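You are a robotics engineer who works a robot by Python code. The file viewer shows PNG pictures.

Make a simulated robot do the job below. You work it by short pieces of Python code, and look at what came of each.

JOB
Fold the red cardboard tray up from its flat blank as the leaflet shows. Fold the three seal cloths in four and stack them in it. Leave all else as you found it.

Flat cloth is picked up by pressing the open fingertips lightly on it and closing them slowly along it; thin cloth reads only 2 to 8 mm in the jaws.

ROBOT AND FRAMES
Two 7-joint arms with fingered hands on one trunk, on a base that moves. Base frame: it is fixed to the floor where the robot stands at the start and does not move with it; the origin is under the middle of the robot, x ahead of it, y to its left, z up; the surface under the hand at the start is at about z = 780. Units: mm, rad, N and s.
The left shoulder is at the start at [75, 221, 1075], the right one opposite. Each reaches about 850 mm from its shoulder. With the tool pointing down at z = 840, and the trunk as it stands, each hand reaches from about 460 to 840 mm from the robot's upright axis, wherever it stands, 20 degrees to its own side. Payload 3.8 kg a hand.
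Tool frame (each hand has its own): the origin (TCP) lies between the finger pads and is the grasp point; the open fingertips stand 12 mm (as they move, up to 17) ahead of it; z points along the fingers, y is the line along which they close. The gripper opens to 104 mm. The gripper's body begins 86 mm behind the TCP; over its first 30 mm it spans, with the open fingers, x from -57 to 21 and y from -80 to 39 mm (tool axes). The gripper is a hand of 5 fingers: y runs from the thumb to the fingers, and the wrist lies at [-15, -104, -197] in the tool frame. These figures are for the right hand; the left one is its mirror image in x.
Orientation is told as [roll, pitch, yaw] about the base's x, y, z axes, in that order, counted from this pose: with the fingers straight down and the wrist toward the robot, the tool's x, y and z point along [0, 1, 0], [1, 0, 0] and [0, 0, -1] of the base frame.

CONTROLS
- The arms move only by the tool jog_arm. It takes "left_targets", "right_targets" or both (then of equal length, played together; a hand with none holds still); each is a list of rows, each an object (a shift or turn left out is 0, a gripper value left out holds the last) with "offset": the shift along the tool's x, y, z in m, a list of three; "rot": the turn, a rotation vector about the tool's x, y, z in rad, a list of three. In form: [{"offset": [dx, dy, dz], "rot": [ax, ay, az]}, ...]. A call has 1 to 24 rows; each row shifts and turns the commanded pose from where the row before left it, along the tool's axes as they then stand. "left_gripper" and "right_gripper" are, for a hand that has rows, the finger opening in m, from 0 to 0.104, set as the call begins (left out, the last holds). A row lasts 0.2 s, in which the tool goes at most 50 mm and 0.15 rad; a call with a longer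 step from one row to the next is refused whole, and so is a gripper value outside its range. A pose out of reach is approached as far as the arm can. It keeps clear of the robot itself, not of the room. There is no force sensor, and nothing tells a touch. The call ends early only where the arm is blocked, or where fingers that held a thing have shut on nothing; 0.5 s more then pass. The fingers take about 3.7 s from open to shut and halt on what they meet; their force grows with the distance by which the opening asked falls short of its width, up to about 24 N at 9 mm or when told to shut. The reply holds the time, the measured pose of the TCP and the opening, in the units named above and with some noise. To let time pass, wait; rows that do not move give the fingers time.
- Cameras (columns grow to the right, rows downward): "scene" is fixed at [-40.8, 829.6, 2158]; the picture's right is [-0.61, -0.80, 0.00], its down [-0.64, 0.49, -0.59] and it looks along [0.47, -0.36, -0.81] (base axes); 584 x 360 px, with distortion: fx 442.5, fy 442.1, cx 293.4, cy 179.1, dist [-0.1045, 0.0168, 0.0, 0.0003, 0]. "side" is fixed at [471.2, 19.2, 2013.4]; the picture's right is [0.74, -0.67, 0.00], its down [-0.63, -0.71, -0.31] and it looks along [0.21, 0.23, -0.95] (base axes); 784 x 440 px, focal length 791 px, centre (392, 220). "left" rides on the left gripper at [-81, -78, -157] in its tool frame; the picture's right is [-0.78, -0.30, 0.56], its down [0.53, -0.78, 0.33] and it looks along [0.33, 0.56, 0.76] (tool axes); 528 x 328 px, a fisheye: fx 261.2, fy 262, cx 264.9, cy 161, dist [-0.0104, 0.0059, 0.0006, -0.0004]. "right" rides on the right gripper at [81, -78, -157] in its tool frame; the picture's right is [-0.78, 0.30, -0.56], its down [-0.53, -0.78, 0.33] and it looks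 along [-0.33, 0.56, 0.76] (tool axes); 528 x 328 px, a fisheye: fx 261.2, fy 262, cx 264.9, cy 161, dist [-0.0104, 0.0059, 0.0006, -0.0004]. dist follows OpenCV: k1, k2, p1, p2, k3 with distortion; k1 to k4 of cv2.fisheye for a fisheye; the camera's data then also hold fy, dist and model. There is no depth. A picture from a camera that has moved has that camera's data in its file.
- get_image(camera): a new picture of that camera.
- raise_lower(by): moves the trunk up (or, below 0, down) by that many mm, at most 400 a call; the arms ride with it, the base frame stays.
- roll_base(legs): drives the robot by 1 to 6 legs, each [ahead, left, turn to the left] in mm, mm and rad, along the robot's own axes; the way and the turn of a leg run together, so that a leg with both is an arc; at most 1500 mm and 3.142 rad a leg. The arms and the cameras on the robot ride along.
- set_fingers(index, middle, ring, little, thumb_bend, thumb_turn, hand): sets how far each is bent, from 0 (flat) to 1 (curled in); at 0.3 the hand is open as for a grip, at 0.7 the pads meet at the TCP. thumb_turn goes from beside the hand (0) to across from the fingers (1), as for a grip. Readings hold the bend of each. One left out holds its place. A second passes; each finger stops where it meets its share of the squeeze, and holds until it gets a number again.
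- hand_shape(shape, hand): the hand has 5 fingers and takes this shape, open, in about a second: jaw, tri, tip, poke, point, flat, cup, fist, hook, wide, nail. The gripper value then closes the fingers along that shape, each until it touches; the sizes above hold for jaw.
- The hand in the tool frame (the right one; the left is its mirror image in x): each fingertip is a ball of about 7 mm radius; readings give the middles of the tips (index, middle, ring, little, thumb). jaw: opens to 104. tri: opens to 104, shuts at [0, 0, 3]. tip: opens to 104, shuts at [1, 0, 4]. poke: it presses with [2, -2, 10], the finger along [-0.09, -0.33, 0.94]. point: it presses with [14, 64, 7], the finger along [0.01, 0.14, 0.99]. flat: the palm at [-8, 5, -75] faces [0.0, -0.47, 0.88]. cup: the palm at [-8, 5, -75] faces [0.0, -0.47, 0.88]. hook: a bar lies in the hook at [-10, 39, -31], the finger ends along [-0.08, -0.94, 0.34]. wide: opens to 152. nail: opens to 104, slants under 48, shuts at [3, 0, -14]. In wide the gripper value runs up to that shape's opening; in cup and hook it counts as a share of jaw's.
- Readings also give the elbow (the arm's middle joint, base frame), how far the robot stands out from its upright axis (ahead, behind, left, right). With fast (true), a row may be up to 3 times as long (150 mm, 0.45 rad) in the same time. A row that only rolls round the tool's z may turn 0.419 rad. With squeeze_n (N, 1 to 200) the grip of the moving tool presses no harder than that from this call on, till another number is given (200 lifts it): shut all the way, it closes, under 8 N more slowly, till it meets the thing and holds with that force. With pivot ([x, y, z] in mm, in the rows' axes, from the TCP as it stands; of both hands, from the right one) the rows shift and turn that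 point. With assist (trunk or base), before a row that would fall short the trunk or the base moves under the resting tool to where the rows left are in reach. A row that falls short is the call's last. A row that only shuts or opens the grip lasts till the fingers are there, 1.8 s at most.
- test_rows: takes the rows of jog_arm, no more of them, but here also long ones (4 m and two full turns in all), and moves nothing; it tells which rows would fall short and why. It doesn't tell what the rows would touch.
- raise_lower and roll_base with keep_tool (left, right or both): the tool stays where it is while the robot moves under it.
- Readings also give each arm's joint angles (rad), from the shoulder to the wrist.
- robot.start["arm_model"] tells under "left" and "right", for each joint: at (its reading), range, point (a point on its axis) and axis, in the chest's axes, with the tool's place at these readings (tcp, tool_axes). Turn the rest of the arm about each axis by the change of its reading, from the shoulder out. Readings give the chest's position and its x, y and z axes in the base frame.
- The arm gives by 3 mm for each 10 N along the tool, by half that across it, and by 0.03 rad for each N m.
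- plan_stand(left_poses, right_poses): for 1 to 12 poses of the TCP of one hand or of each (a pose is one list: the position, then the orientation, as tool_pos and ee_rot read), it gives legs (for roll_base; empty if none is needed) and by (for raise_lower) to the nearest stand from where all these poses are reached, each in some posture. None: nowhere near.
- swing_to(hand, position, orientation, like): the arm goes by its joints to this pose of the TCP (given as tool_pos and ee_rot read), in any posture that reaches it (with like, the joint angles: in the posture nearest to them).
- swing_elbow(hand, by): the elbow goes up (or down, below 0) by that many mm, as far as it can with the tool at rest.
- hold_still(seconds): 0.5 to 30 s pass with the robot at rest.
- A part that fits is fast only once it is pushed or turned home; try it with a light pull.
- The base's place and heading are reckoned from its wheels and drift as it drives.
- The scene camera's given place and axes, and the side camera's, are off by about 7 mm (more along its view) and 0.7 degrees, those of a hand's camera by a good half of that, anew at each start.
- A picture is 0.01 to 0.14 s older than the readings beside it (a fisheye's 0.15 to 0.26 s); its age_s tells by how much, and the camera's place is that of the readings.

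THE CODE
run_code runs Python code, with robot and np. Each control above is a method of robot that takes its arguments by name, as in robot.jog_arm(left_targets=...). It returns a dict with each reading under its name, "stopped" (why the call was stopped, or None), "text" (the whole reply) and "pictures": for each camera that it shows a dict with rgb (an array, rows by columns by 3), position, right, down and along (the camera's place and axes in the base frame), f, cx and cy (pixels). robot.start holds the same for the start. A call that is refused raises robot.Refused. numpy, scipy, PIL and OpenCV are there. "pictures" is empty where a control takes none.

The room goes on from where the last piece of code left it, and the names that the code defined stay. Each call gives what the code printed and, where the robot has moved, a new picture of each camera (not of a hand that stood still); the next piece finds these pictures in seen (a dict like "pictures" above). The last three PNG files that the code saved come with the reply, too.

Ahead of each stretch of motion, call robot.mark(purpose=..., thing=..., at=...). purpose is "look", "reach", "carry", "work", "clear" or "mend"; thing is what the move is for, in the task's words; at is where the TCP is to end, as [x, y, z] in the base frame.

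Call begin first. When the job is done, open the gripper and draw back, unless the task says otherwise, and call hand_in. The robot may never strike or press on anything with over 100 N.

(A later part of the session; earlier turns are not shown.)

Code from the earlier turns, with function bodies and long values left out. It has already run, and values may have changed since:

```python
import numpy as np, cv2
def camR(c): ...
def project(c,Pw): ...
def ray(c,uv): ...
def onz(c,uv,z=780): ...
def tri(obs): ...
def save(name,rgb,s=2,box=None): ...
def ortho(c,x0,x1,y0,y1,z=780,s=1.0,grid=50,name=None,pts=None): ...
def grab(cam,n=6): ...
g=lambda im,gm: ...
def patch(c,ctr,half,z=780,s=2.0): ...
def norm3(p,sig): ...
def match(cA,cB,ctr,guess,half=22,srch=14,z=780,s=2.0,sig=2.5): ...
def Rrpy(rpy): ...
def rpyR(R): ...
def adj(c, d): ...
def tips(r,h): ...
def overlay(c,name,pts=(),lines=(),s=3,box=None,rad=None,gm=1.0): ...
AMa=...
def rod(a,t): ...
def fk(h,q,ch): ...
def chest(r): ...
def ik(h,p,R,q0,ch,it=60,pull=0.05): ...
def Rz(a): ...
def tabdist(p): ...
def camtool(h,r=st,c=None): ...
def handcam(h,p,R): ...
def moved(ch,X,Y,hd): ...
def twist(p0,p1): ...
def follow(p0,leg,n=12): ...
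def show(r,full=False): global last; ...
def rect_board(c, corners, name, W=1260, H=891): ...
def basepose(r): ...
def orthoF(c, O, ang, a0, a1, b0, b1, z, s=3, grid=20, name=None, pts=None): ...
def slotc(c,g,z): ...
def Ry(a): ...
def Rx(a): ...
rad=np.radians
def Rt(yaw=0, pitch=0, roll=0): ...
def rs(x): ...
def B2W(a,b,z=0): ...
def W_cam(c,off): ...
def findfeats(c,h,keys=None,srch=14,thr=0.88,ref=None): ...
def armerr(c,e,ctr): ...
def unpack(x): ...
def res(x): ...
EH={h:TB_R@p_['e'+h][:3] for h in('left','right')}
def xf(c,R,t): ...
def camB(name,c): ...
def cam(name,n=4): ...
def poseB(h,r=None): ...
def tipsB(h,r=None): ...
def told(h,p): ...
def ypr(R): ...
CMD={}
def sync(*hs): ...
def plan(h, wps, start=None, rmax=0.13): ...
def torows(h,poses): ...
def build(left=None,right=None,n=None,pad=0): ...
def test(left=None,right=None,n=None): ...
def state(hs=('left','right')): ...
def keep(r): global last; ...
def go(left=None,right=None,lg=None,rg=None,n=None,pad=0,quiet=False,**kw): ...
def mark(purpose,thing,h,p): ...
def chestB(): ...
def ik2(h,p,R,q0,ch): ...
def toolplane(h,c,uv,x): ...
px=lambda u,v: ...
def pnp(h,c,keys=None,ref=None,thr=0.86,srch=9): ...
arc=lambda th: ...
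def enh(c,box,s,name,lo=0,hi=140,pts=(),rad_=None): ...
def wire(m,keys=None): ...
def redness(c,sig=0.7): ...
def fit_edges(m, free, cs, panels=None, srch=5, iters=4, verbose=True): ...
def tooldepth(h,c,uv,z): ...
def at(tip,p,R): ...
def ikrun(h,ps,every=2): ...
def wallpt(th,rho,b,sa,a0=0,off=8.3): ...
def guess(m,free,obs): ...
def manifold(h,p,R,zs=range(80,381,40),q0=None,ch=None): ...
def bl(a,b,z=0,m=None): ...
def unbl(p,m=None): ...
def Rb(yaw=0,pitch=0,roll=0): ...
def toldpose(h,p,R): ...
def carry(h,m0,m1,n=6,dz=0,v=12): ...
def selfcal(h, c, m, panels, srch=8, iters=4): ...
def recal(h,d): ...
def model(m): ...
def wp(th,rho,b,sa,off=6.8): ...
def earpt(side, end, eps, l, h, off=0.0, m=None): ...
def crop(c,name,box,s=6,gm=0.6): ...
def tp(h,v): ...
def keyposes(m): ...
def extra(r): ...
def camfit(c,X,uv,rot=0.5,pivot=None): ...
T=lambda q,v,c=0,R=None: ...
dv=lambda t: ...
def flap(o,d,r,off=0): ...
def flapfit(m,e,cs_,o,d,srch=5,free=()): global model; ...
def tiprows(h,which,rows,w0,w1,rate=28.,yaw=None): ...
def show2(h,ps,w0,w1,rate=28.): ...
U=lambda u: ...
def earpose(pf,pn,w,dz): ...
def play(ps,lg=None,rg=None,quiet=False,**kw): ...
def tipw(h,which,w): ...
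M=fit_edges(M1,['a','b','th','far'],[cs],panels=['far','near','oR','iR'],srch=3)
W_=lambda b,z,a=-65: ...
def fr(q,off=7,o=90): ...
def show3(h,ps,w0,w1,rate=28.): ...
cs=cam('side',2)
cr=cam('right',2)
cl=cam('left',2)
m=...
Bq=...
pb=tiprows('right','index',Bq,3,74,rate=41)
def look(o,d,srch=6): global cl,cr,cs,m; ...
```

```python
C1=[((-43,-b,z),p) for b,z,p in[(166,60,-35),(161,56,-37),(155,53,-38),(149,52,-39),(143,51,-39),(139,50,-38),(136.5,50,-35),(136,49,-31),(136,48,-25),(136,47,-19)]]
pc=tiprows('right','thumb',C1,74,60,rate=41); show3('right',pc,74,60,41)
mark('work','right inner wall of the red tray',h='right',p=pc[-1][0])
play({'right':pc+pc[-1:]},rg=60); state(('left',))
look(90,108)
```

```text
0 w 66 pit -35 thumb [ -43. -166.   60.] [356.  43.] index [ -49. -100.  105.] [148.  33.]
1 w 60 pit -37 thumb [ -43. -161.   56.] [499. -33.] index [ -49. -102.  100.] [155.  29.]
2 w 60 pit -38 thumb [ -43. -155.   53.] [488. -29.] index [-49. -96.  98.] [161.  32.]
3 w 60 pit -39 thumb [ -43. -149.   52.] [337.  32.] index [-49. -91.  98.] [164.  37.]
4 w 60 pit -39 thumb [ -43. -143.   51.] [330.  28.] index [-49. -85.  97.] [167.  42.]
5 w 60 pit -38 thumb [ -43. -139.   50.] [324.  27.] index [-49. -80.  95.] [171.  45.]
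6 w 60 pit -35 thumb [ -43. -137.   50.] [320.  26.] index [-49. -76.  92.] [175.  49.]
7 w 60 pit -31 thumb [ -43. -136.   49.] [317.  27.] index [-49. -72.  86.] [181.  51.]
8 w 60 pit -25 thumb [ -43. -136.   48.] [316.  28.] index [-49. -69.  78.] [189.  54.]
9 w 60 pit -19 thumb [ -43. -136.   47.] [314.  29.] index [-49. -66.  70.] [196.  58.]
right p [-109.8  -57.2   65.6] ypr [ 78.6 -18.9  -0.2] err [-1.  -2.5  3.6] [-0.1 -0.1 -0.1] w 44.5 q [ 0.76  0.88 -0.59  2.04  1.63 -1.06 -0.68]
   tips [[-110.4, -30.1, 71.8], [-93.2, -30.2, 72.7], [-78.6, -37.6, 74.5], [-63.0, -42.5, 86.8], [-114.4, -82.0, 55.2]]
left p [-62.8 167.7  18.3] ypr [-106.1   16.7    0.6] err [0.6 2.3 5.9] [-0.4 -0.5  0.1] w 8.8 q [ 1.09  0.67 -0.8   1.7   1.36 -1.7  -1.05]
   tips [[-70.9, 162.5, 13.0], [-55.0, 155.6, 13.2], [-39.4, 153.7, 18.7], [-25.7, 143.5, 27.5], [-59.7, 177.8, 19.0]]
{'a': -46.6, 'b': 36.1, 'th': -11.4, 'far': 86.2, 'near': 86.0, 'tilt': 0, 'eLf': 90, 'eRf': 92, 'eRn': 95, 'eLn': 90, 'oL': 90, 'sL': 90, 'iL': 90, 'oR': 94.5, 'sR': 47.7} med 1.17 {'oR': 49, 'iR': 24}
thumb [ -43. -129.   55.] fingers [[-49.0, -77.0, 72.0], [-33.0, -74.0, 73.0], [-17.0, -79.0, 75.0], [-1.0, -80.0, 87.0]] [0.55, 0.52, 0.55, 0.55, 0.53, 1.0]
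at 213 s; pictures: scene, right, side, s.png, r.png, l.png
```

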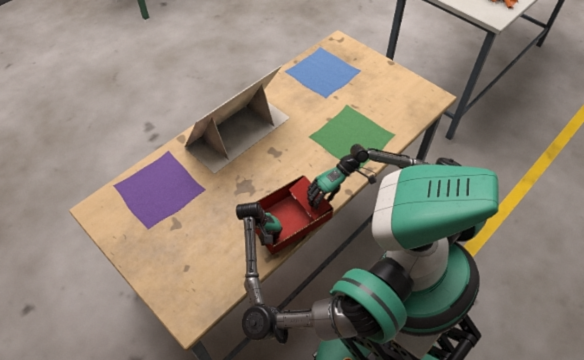

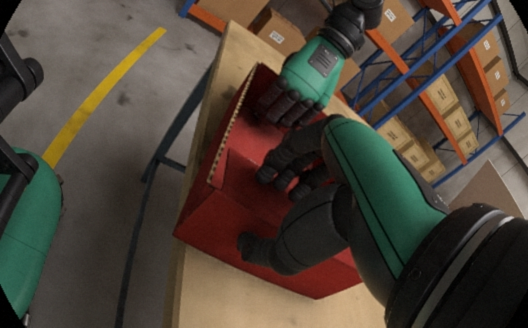

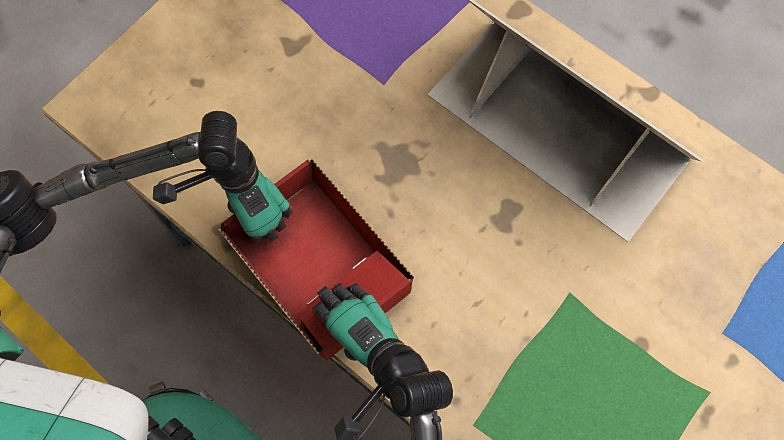

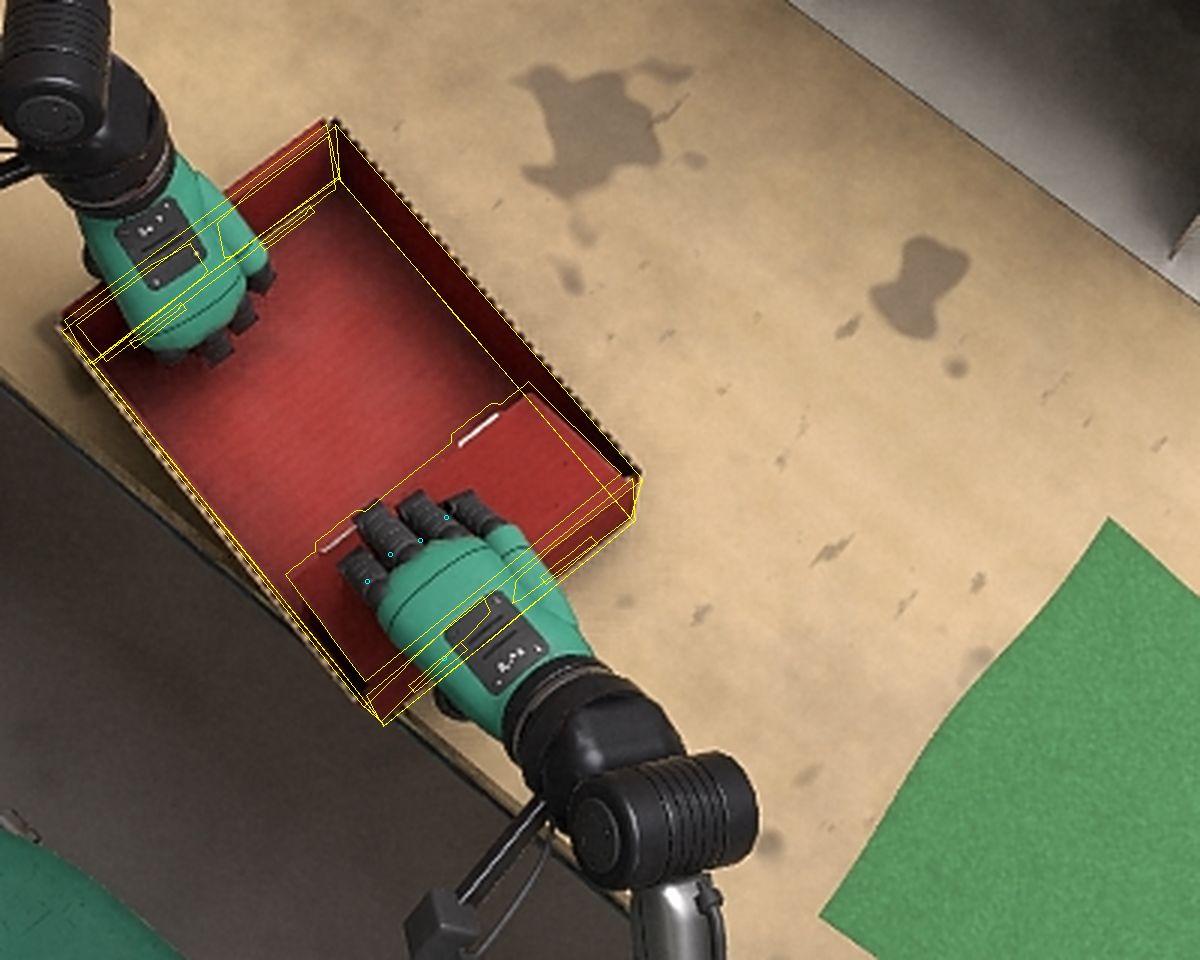

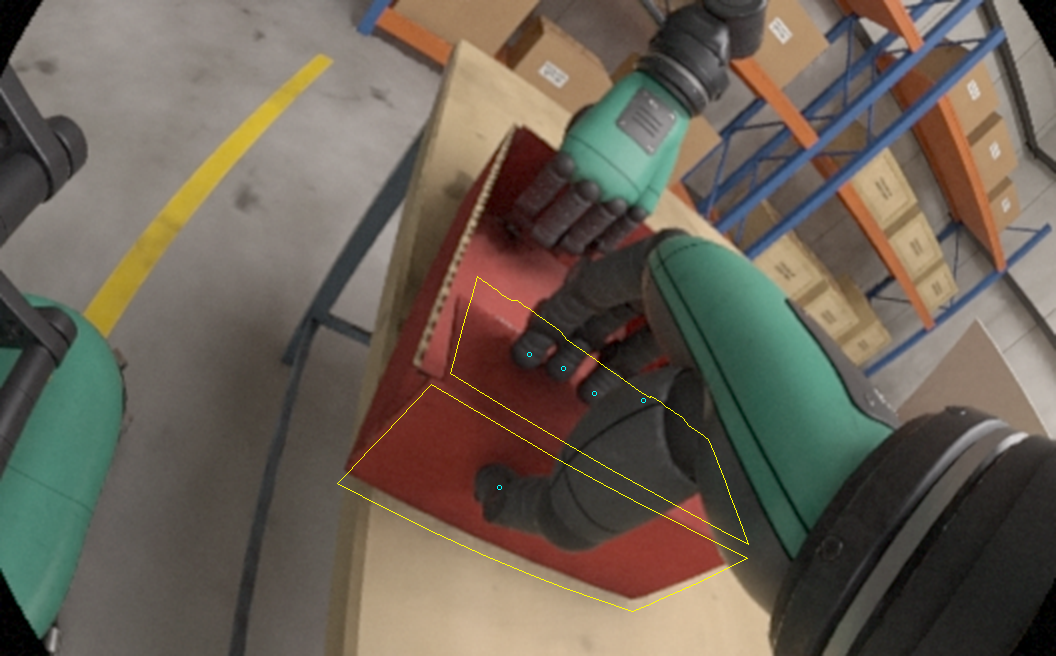

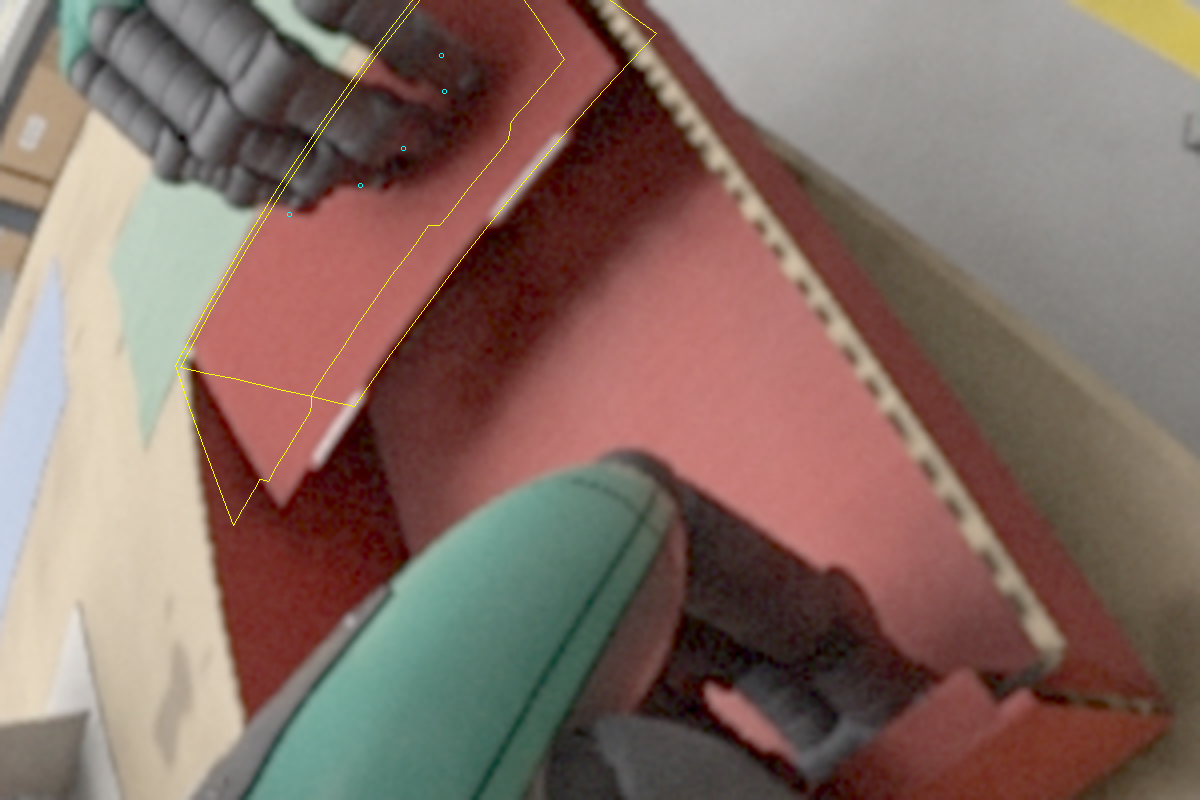

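```python
C2=[((-43,-b,z),p) for b,z,p in[(136,46,-16),(136.5,43,-12),(136.5,40,-8),(136.5,36,-5),(136,33,-2),(136,30,1),(136,27,4),(135.5,25,7),(135.5,23.5,10)]]
pd=tiprows('right','thumb',C2,45,31,rate=18); show3('right',pd,45,31,18)
mark('work','right inner wall of the red tray',h='right',p=pd[-1][0])
play({'right':pd+pd[-1:]},rg=31,squeeze_n=6); state(('left',))
look(90,160)
```

```text
0 w 41 pit -16 thumb [ -43. -136.   46.] [313.  30.] index [-49. -83.  60.] [214.  44.]
1 w 38 pit -12 thumb [ -43. -137.   43.] [310.  33.] index [-49. -86.  53.] [224.  44.]
2 w 34 pit -8 thumb [ -43. -137.   40.] [307.  36.] index [-49. -89.  46.] [232.  46.]
3 w 31 pit -5 thumb [ -43. -137.   36.] [303.  40.] index [-49. -91.  39.] [240.  49.]
4 w 31 pit -2 thumb [ -43. -136.   33.] [300.  43.] index [-49. -91.  34.] [242.  53.]
5 w 31 pit 1 thumb [ -43. -136.   30.] [298.  46.] index [-49. -91.  28.] [244.  58.]
6 w 31 pit 4 thumb [ -43. -136.   27.] [297.  49.] index [-49. -91.  23.] [247.  62.]
7 w 31 pit 7 thumb [ -43. -136.   25.] [295.  51.] index [-49. -91.  19.] [248.  66.]
8 w 31 pit 10 thumb [ -43. -136.   24.] [294.  52.] index [-49. -91.  15.] [249.  69.]
right p [-111.5  -64.9   23.8] ypr [78.6  9.9 -0. ] err [-0.6  0.3  1.5] [ 0.1 -0.  -0.1] w 30.9 q [ 1.05  0.72 -0.88  1.96  1.28 -1.45 -0.39]
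   tips [[-111.8, -42.6, 16.5], [-95.7, -43.9, 16.6], [-80.1, -48.1, 20.3], [-65.0, -51.3, 32.3], [-116.5, -86.3, 25.0]]
left p [-63.3 165.7  18.3] ypr [-106.2   16.6    0.6] err [0.2 0.3 5.9] [-0.5 -0.4  0. ] w 9.2 q [ 1.09  0.67 -0.8   1.7   1.36 -1.7  -1.04]
   tips [[-70.9, 158.7, 12.5], [-56.0, 152.9, 12.1], [-40.8, 151.5, 18.0], [-26.2, 141.4, 27.5], [-60.6, 175.2, 19.3]]
{'a': -46.6, 'b': 36.1, 'th': -11.4, 'far': 86.2, 'near': 86.0, 'tilt': 0, 'eLf': 90, 'eRf': 92, 'eRn': 95, 'eLn': 90, 'oL': 90, 'sL': 90, 'iL': 90, 'oR': 89.0, 'sR': 76.4} med 0.29 {'oR': 46, 'iR': 19}
thumb [ -44. -134.   25.] fingers [[-48.0, -90.0, 16.0], [-32.0, -88.0, 17.0], [-16.0, -89.0, 20.0], [-1.0, -89.0, 32.0]] [0.59, 0.57, 0.58, 0.62, 0.58, 1.0]
at 215 s; pictures: scene, right, side, s.png, r.png, l.png
```

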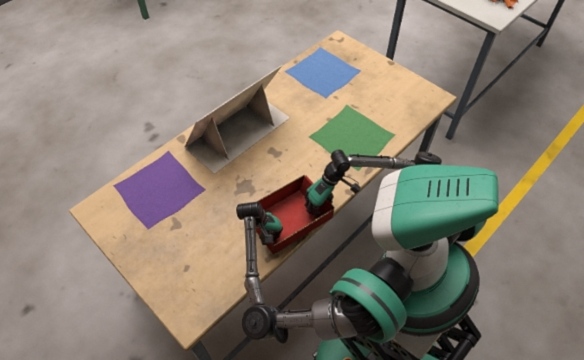

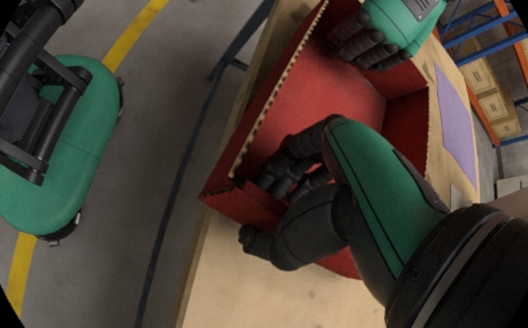

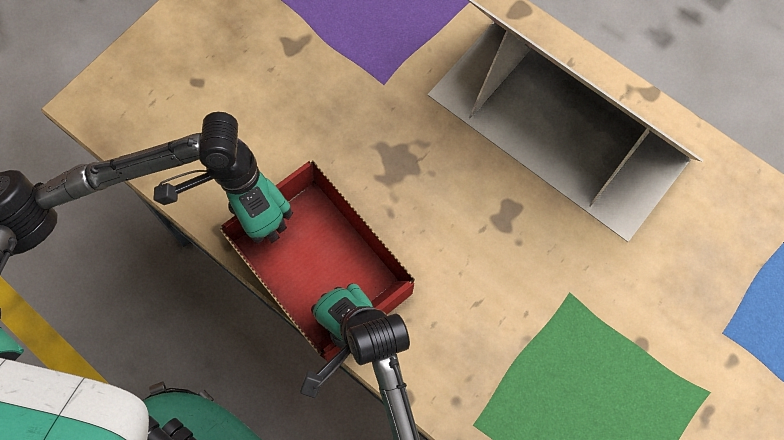

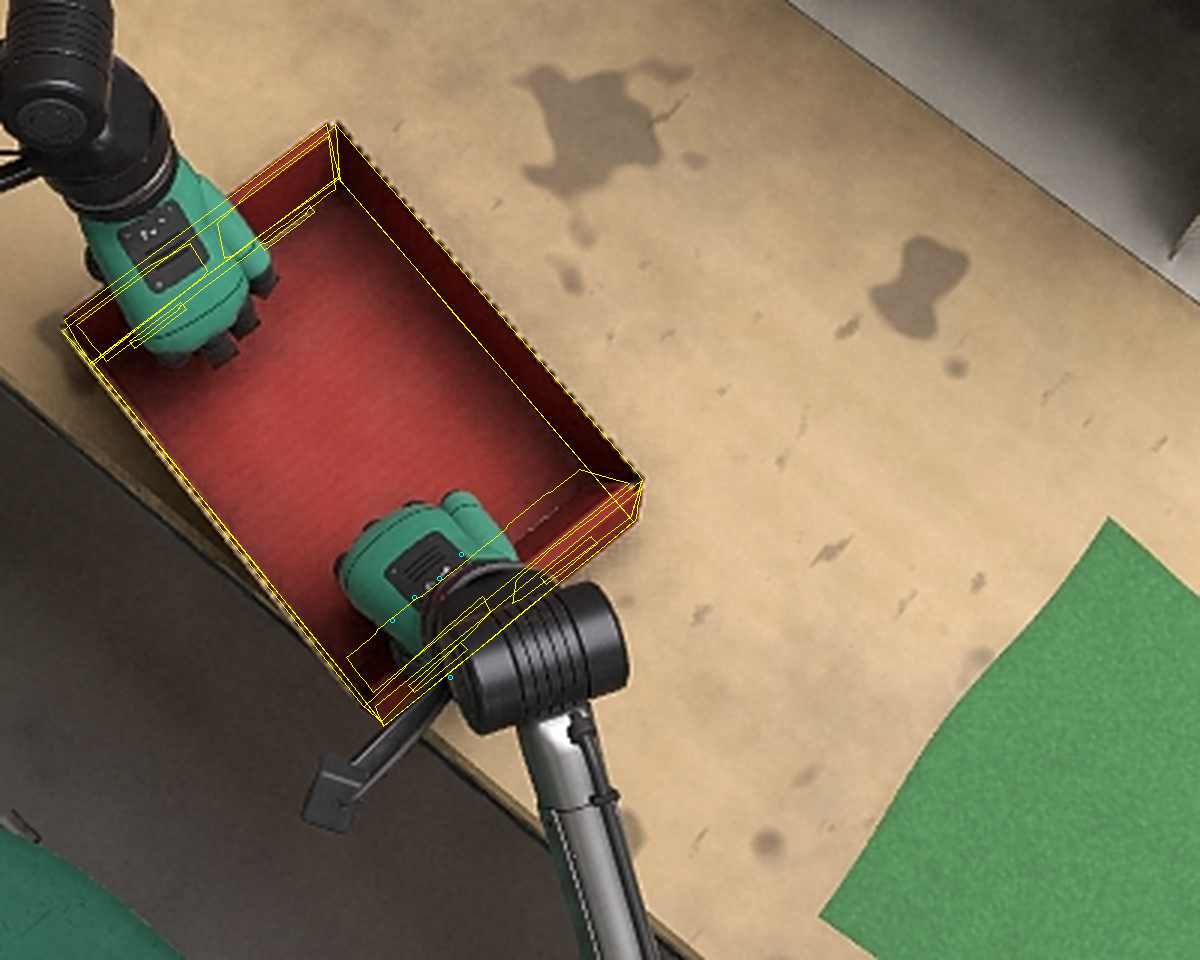

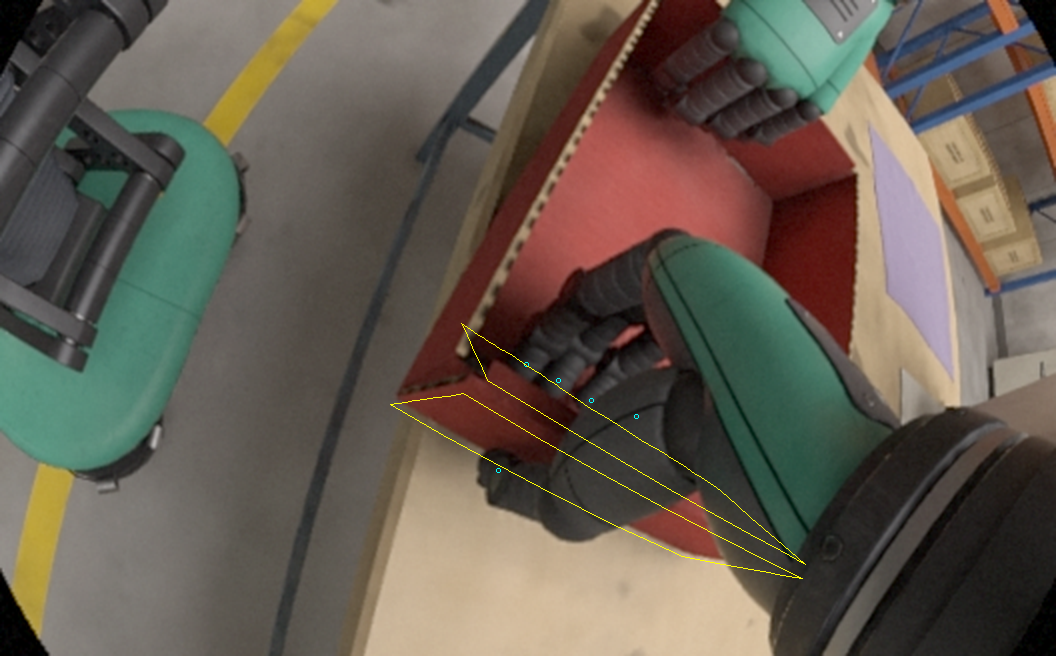

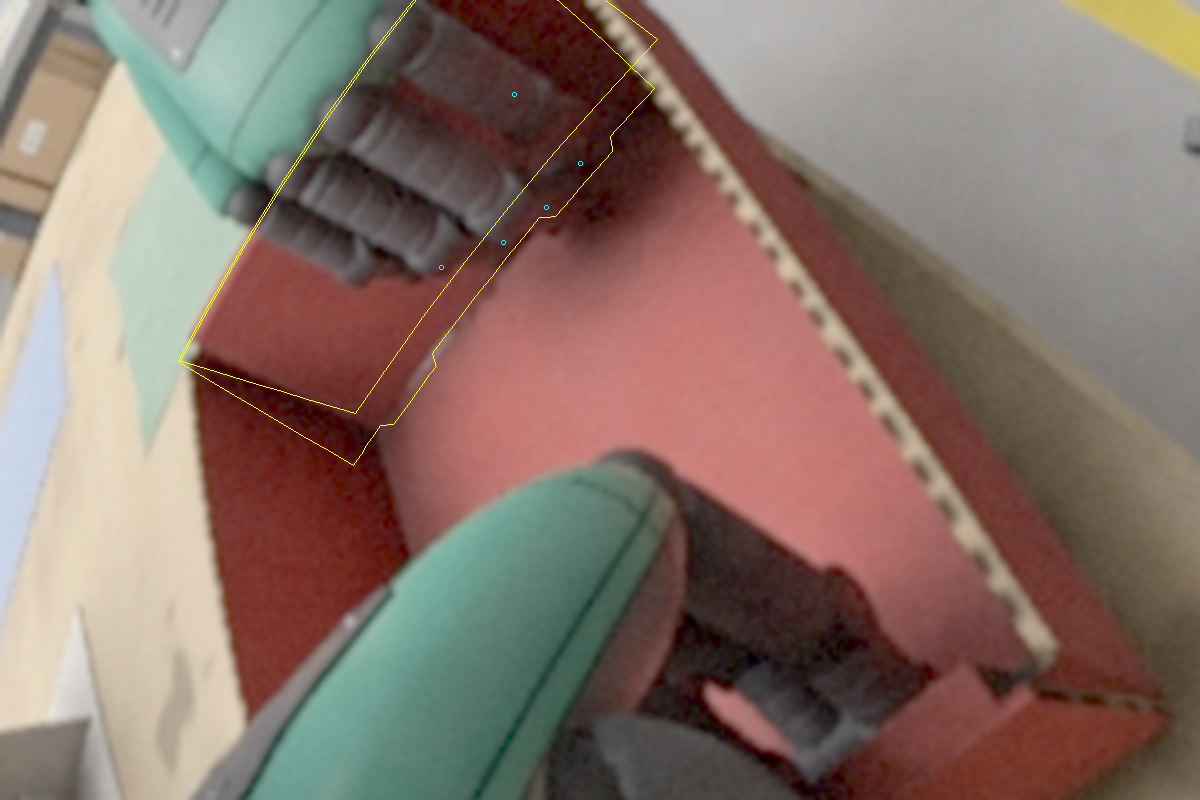

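```python
D=[((-43,-134.5,23.5),10)]*6
pe=tiprows('right','thumb',D,31,11,rate=22); 
mark('work','right inner wall of the red tray',h='right',p=pe[-1][0])
play({'right':pe+pe[-1:]*2},rg=0,squeeze_n=200); state(('left',))
look(90,176,3)
crop(cl,'l.png',(30,0,230,140),5,0.45)
```

```text
right p [-114.1  -75.7   23.9] ypr [78.6 10.   0.2] err [-1.5 -1.9 -0.2] [ 0.   0.2 -0.1] w 11.9 q [ 1.03  0.75 -0.86  1.98  1.3  -1.44 -0.4 ]
   tips [[-117.0, -64.3, 19.3], [-102.7, -66.3, 20.0], [-84.9, -68.3, 22.7], [-69.1, -71.7, 33.5], [-115.2, -83.5, 23.7]]
left p [-63.1 166.6  18.4] ypr [-106.2   16.7    0.5] err [0.4 1.2 6. ] [-0.4 -0.4  0.1] w 8.8 q [ 1.09  0.67 -0.8   1.7   1.36 -1.7  -1.04]
   tips [[-70.7, 159.7, 12.6], [-53.9, 153.2, 12.1], [-40.5, 150.6, 18.4], [-26.0, 142.4, 27.5], [-59.3, 176.4, 19.4]]
{'a': -46.6, 'b': 36.1, 'th': -11.4, 'far': 86.2, 'near': 86.0, 'tilt': 0, 'eLf': 90, 'eRf': 92, 'eRn': 95, 'eLn': 90, 'oL': 90, 'sL': 90, 'iL': 90, 'oR': 91.4, 'sR': 75.9} med 0.29 {'oR': 33, 'iR': 15}
thumb [ -44. -131.   24.] fingers [[-49.0, -112.0, 19.0], [-35.0, -111.0, 20.0], [-17.0, -110.0, 23.0], [-1.0, -110.0, 34.0]] [0.68, 0.68, 0.67, 0.69, 0.67, 1.0]
at 218 s; pictures: scene, right, side, s.png, r.png, l.png
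```

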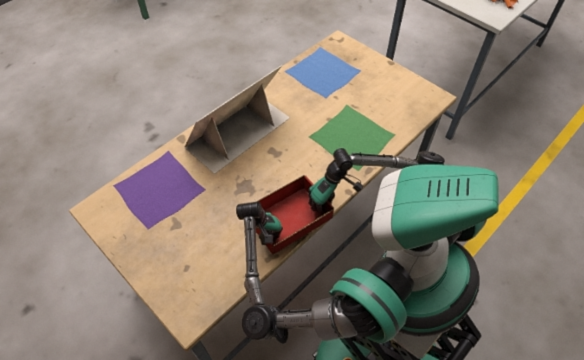

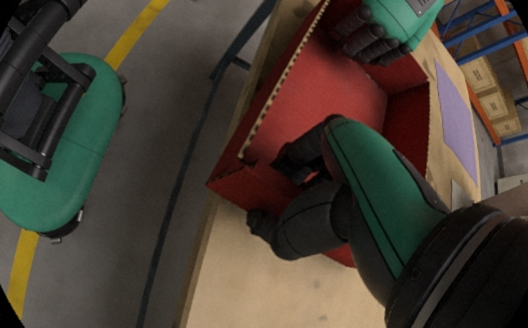

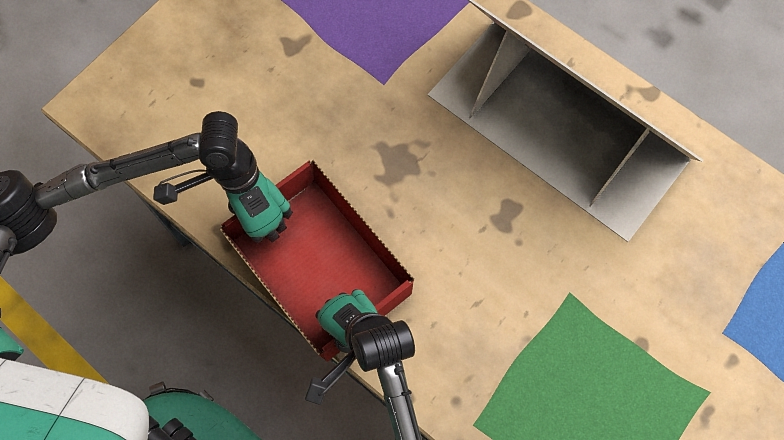

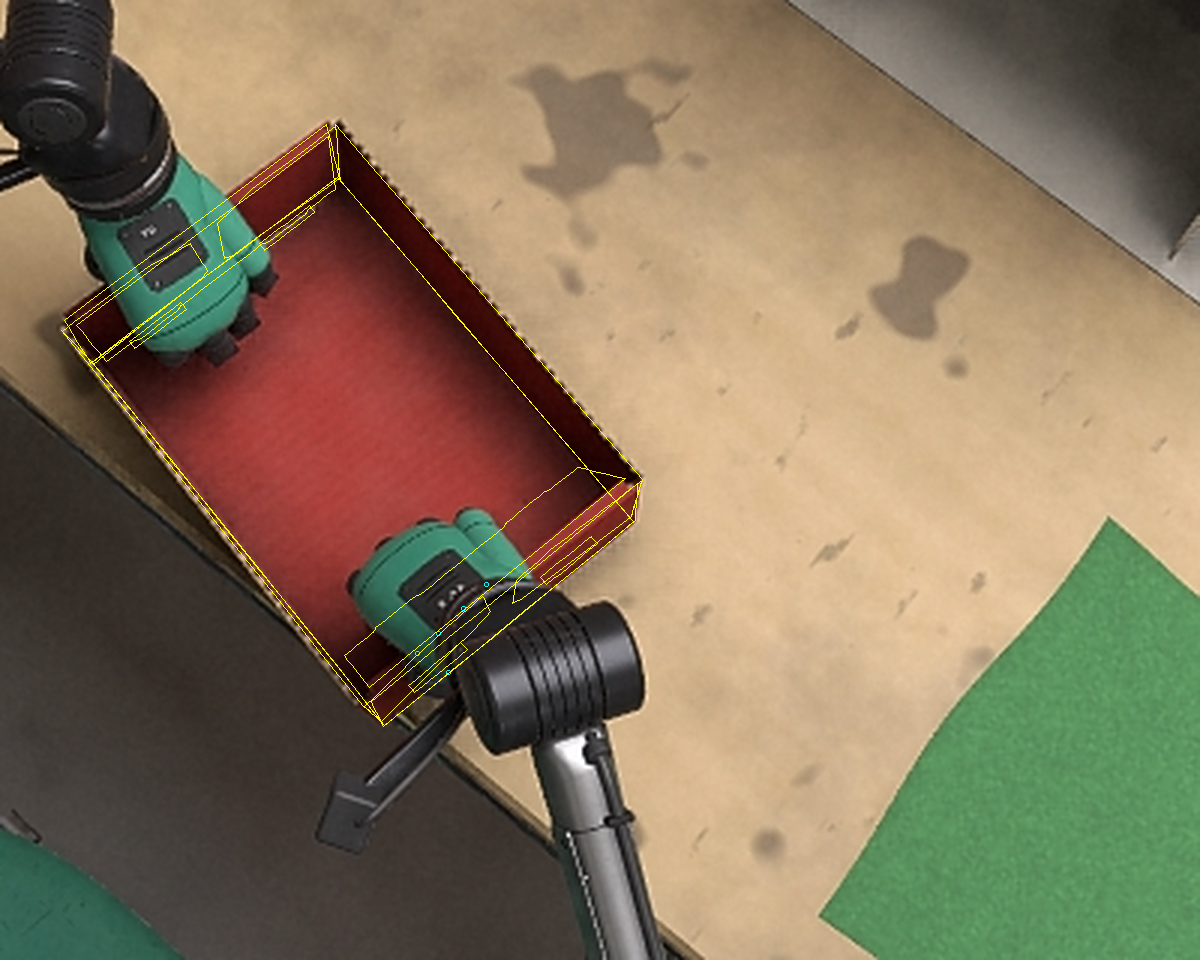

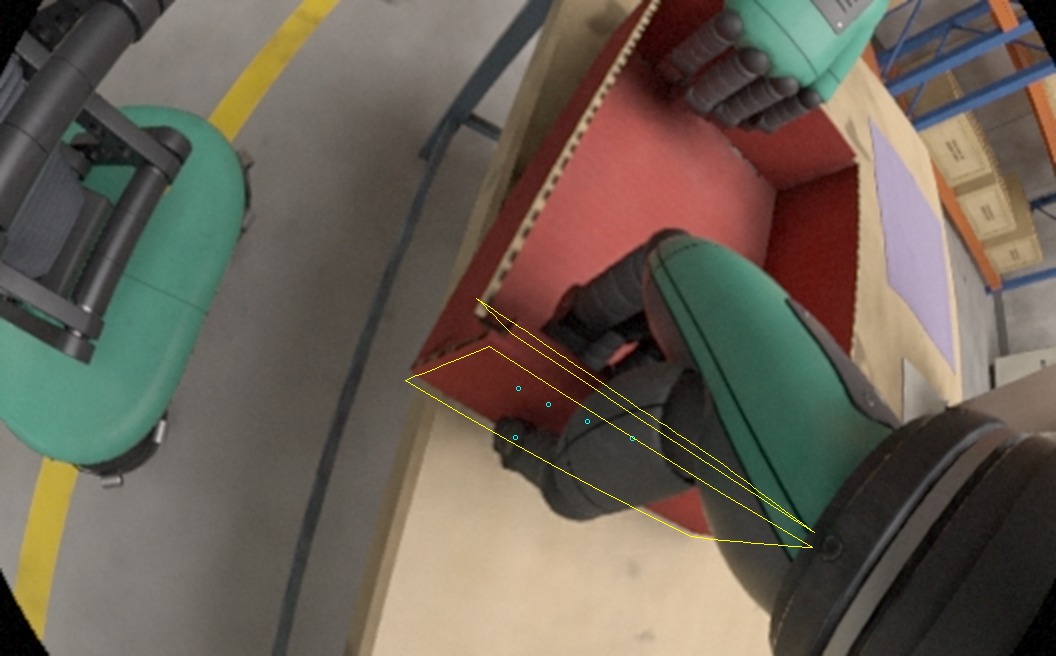

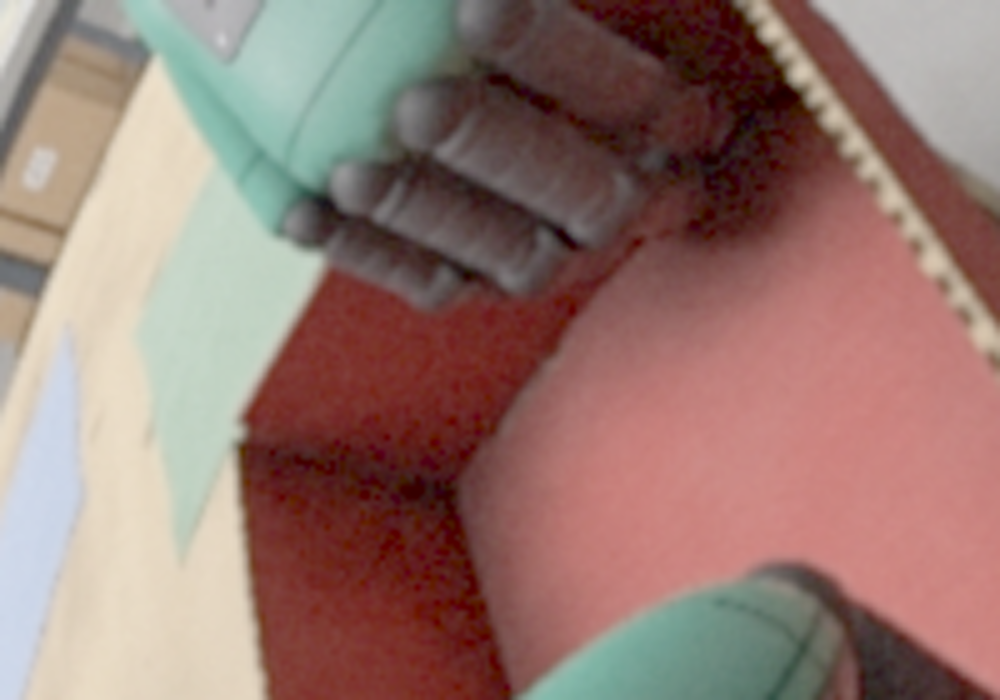

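```python
D=[((-43,-134,z),p) for z,p in[(22,11),(20,12),(18,13),(16.5,14),(15.5,14)]]
pe=tiprows('right','thumb',D,11,11)
mark('work','right inner wall of the red tray',h='right',p=pe[-1][0])
r=play({'right':pe+pe[-1:]*2}); state(('left',))
cs=cam('side',6); cr=cam('right',8); cl=cam('left',8)
crop(cl,'l.png',(80,0,200,120),8,0.45)
crop(cr,'r.png',(320,20,450,130),8,0.5)
crop(cs,'s.png',(210,150,430,370),5,0.6)
```

```text
right p [-112.9  -73.8   22.3] ypr [78.4 13.8 -0.2] err [-0.4 -0.5  7.2] [ 0.1 -0.3 -0.2] w 9.9 q [ 1.07  0.71 -0.9   1.96  1.26 -1.5  -0.37]
   tips [[-117.9, -64.5, 17.0], [-101.4, -66.6, 18.5], [-84.6, -69.6, 21.5], [-67.8, -69.2, 31.3], [-115.6, -83.7, 22.6]]
left p [-63.3 166.7  18.4] ypr [-106.1   16.7    0.6] err [0.2 1.3 6. ] [-0.4 -0.5  0.1] w 8.8 q [ 1.09  0.67 -0.8   1.7   1.36 -1.7  -1.05]
   tips [[-70.9, 159.7, 12.6], [-54.1, 153.3, 12.1], [-40.7, 150.7, 18.4], [-26.2, 142.4, 27.6], [-59.5, 176.5, 19.4]]
at 219 s; pictures: scene, right, side, l.png, r.png, s.png
```

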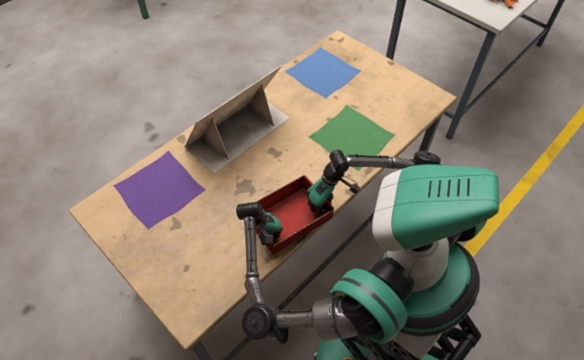

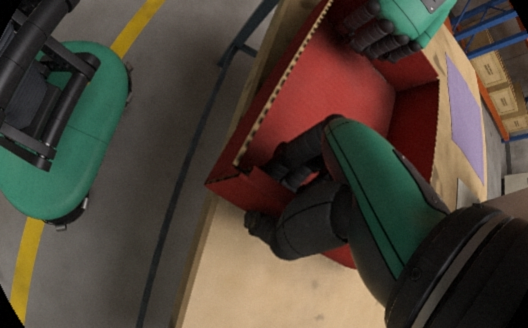

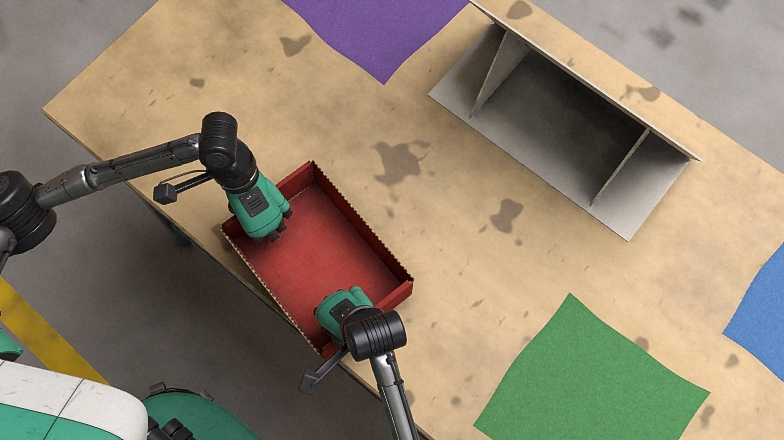

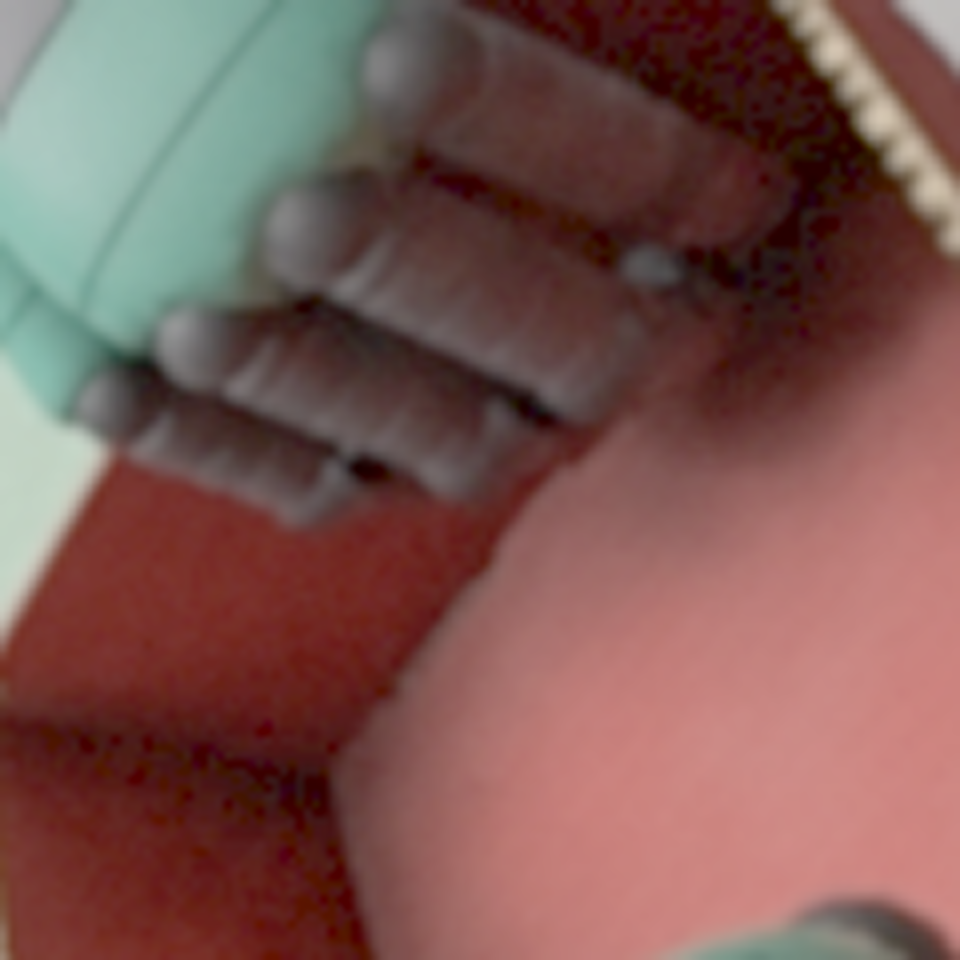

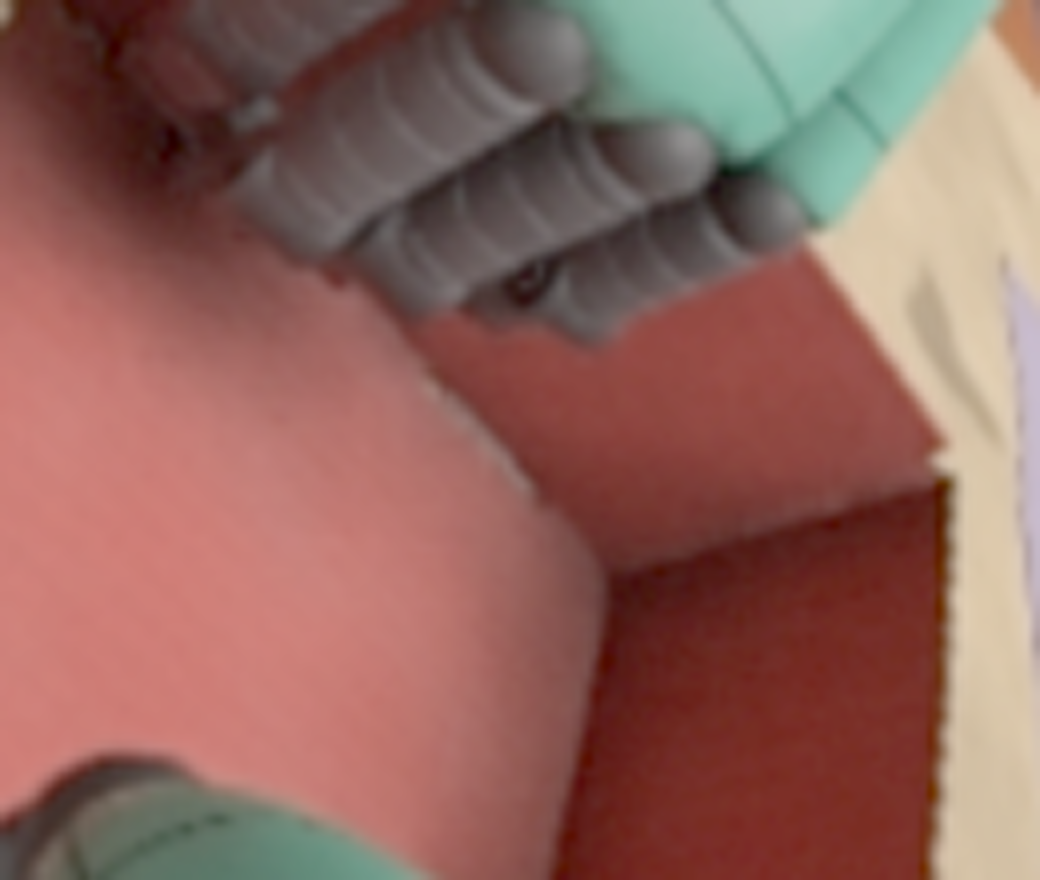

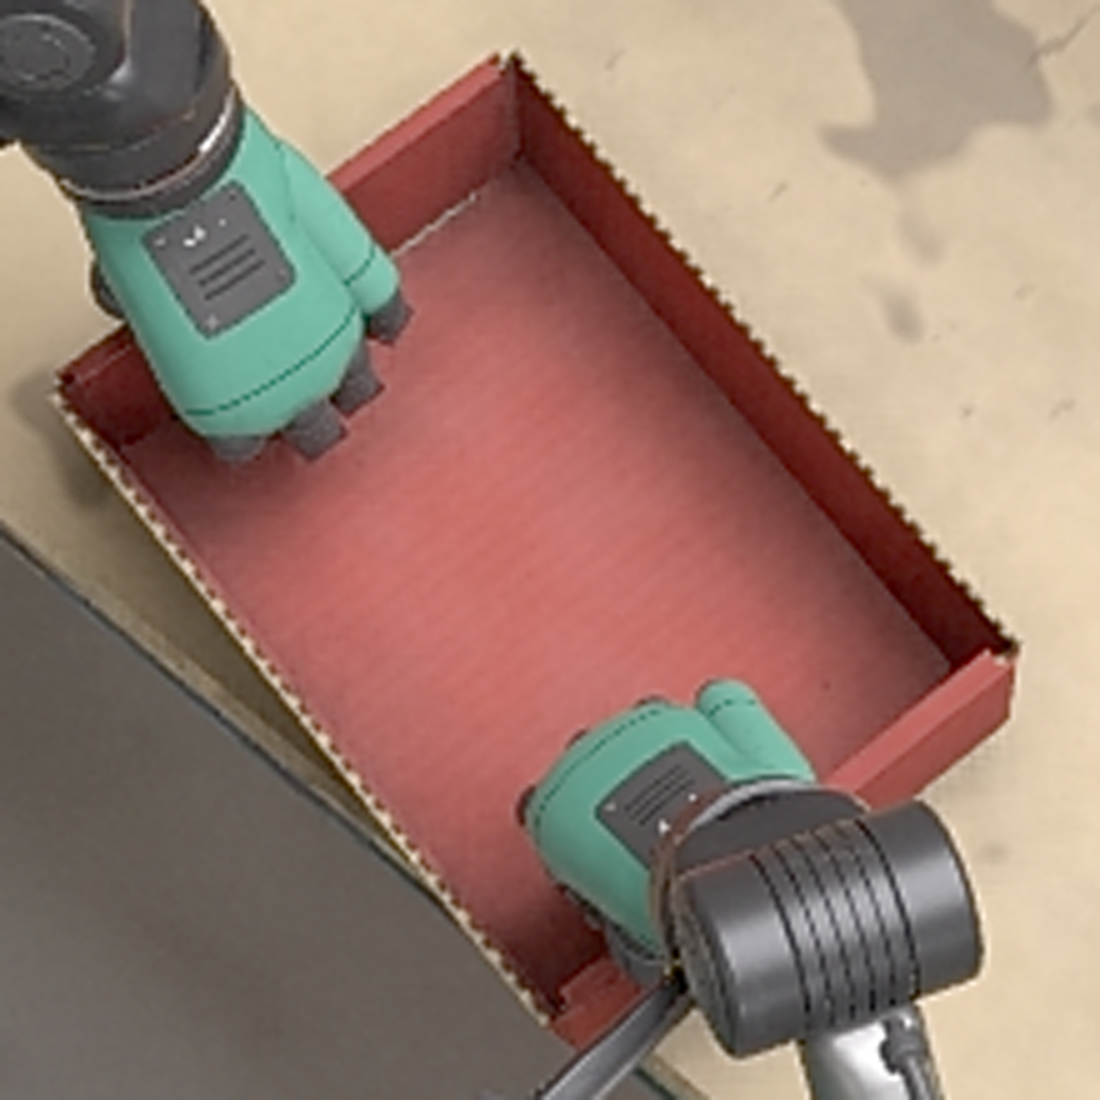

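```python
M0=dict(M); M1={**M,'a':-20.,'b':-45.,'th':0.}
def carry2(h,m0,m1,zs,ss):
    p,R=CMD[h]; pb=unbl(p,m0); Rr=Rz(-rad(m0['th']))@R; out=[]
    for s,dz in zip(ss,zs):
        m={k:m0[k]+(m1[k]-m0[k])*s for k in('a','b','th')}; out.append((bl(*pb,m)+[0,0,dz],Rz(rad(m['th']))@Rr))
    return out
ss=[0,0.03,0.12,0.26,0.42,0.58,0.74,0.88,0.97,1,1,1]
zl=[1,4,7,8,8,8,8,7,5,2,0,0]; zr=[5,10,13,14,14,14,14,13,11,8,5,5]
ps={'left':carry2('left',M0,M1,zl,ss),'right':carry2('right',M0,M1,zr,ss)}
r=robot.test_rows(left_targets=torows('left',ps['left']),right_targets=torows('right',ps['right'])); print(r['text'][:500])
for h in ps:
    q=np.array(last[h+'_joint angles'])
    for p,R in ps[h][::3]+ps[h][-1:]:
        q,e,mg,pts=ik2(h,p-EH[h],R,q,chestB())
    print(h,np.round(q,2),round(e,1),round(mg,2),AMa[h]['rng'].round(2).tolist())
```

```text
every row is in reach
left fingertips at the last pose, as now bent (base frame): [[609.0, 350.0, 791.0], [626.0, 350.0, 791.0], [640.0, 353.0, 797.0], [657.0, 349.0, 806.0], [613.0, 369.0, 798.0]]
right fingertips at the last pose, as now bent (base frame): [[650.0, 126.0, 794.0], [666.0, 131.0, 796.0], [683.0, 134.0, 798.0], [698.0, 141.0, 808.0], [659.0, 109.0, 800.0]]
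left [ 1.6   0.63 -1.5   1.65  1.62 -1.26 -0.67] 0.0 0.74 [[-1.15, 2.97], [-0.4, 2.57], [-2.57, 2.57], [0.03, 2.51], [-2.86, 2.86], [-2.01, 2.01], [-3.0, 3.0]]
right [ 1.55  0.93 -1.42  1.71  1.72 -1.27 -0.86] 0.0 0.73 [[-1.15, 2.97], [-0.4, 2.57], [-2.57, 2.57], [0.03, 2.51], [-2.86, 2.86], [-2.01, 2.01], [-3.0, 3.0]]
at 219 s; pictures: scene, side
```

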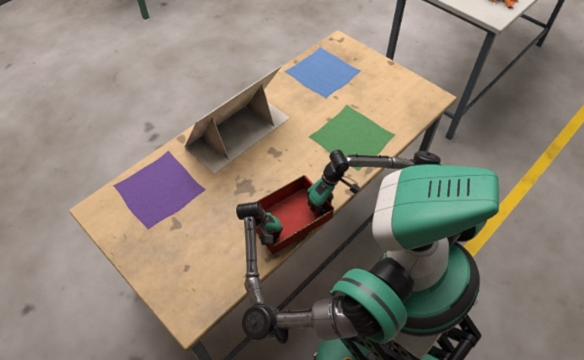

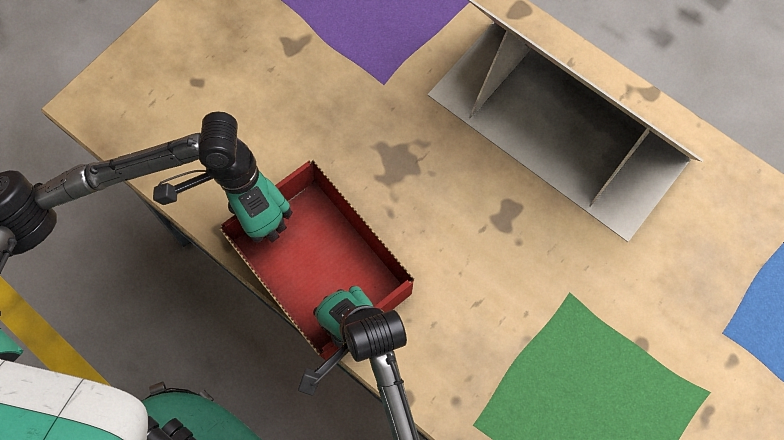

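```python
mark('carry','red tray',h='right',p=ps['right'][-1][0])
r=play(ps)
cs=cam('side',6); cr=cam('right',8); cl=cam('left',8)
M=fit_edges(M1,['a','b','th'],[cs],panels=['far','near','oR','oL'],srch=4); M.update(oR=90,sR=90,iR=90,eRf=90,eRn=90)
crop(cl,'l.png',(60,0,360,260),4,0.5)
crop(cr,'r.png',(170,0,470,260),4,0.5)
overlay(cs,'s.png',lines=wire(M,['far','near','oR','oL']),s=4,box=(230,160,490,400),gm=0.7)
```

```text
left p [-61.5  80.   19.4] ypr [-94.9  16.6   0.8] err [0.4 1.6 7. ] [-0.4 -0.7 -0. ] w 8.5 q [ 1.12  0.48 -0.87  1.67  1.22 -1.65 -0.73]
   tips [[-67.6, 71.7, 13.6], [-49.9, 68.6, 13.2], [-34.3, 68.7, 18.4], [-20.5, 63.4, 28.8], [-59.8, 88.7, 20.2]]
right p [ -63.7 -166.6   23.3] ypr [89.9 14.   0. ] err [-0.7 -1.4  3.2] [ 0.  -0.  -0.1] w 9.9 q [ 1.11  0.8  -0.84  1.72  1.44 -1.55 -0.86]
   tips [[-70.6, -157.2, 18.6], [-53.8, -157.3, 19.5], [-36.7, -156.9, 22.4], [-20.3, -153.2, 32.1], [-64.4, -175.5, 23.0]]
{'a': -20.3, 'b': -44.3, 'th': -1.1, 'far': 86.2, 'near': 86.0, 'tilt': 0, 'eLf': 90, 'eRf': 92, 'eRn': 95, 'eLn': 90, 'oL': 90, 'sL': 90, 'iL': 90} med 0.34 {'far': 63, 'near': 4, 'oL': 22}
at 222 s; pictures: scene, right, left, side, l.png, r.png, s.png
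```

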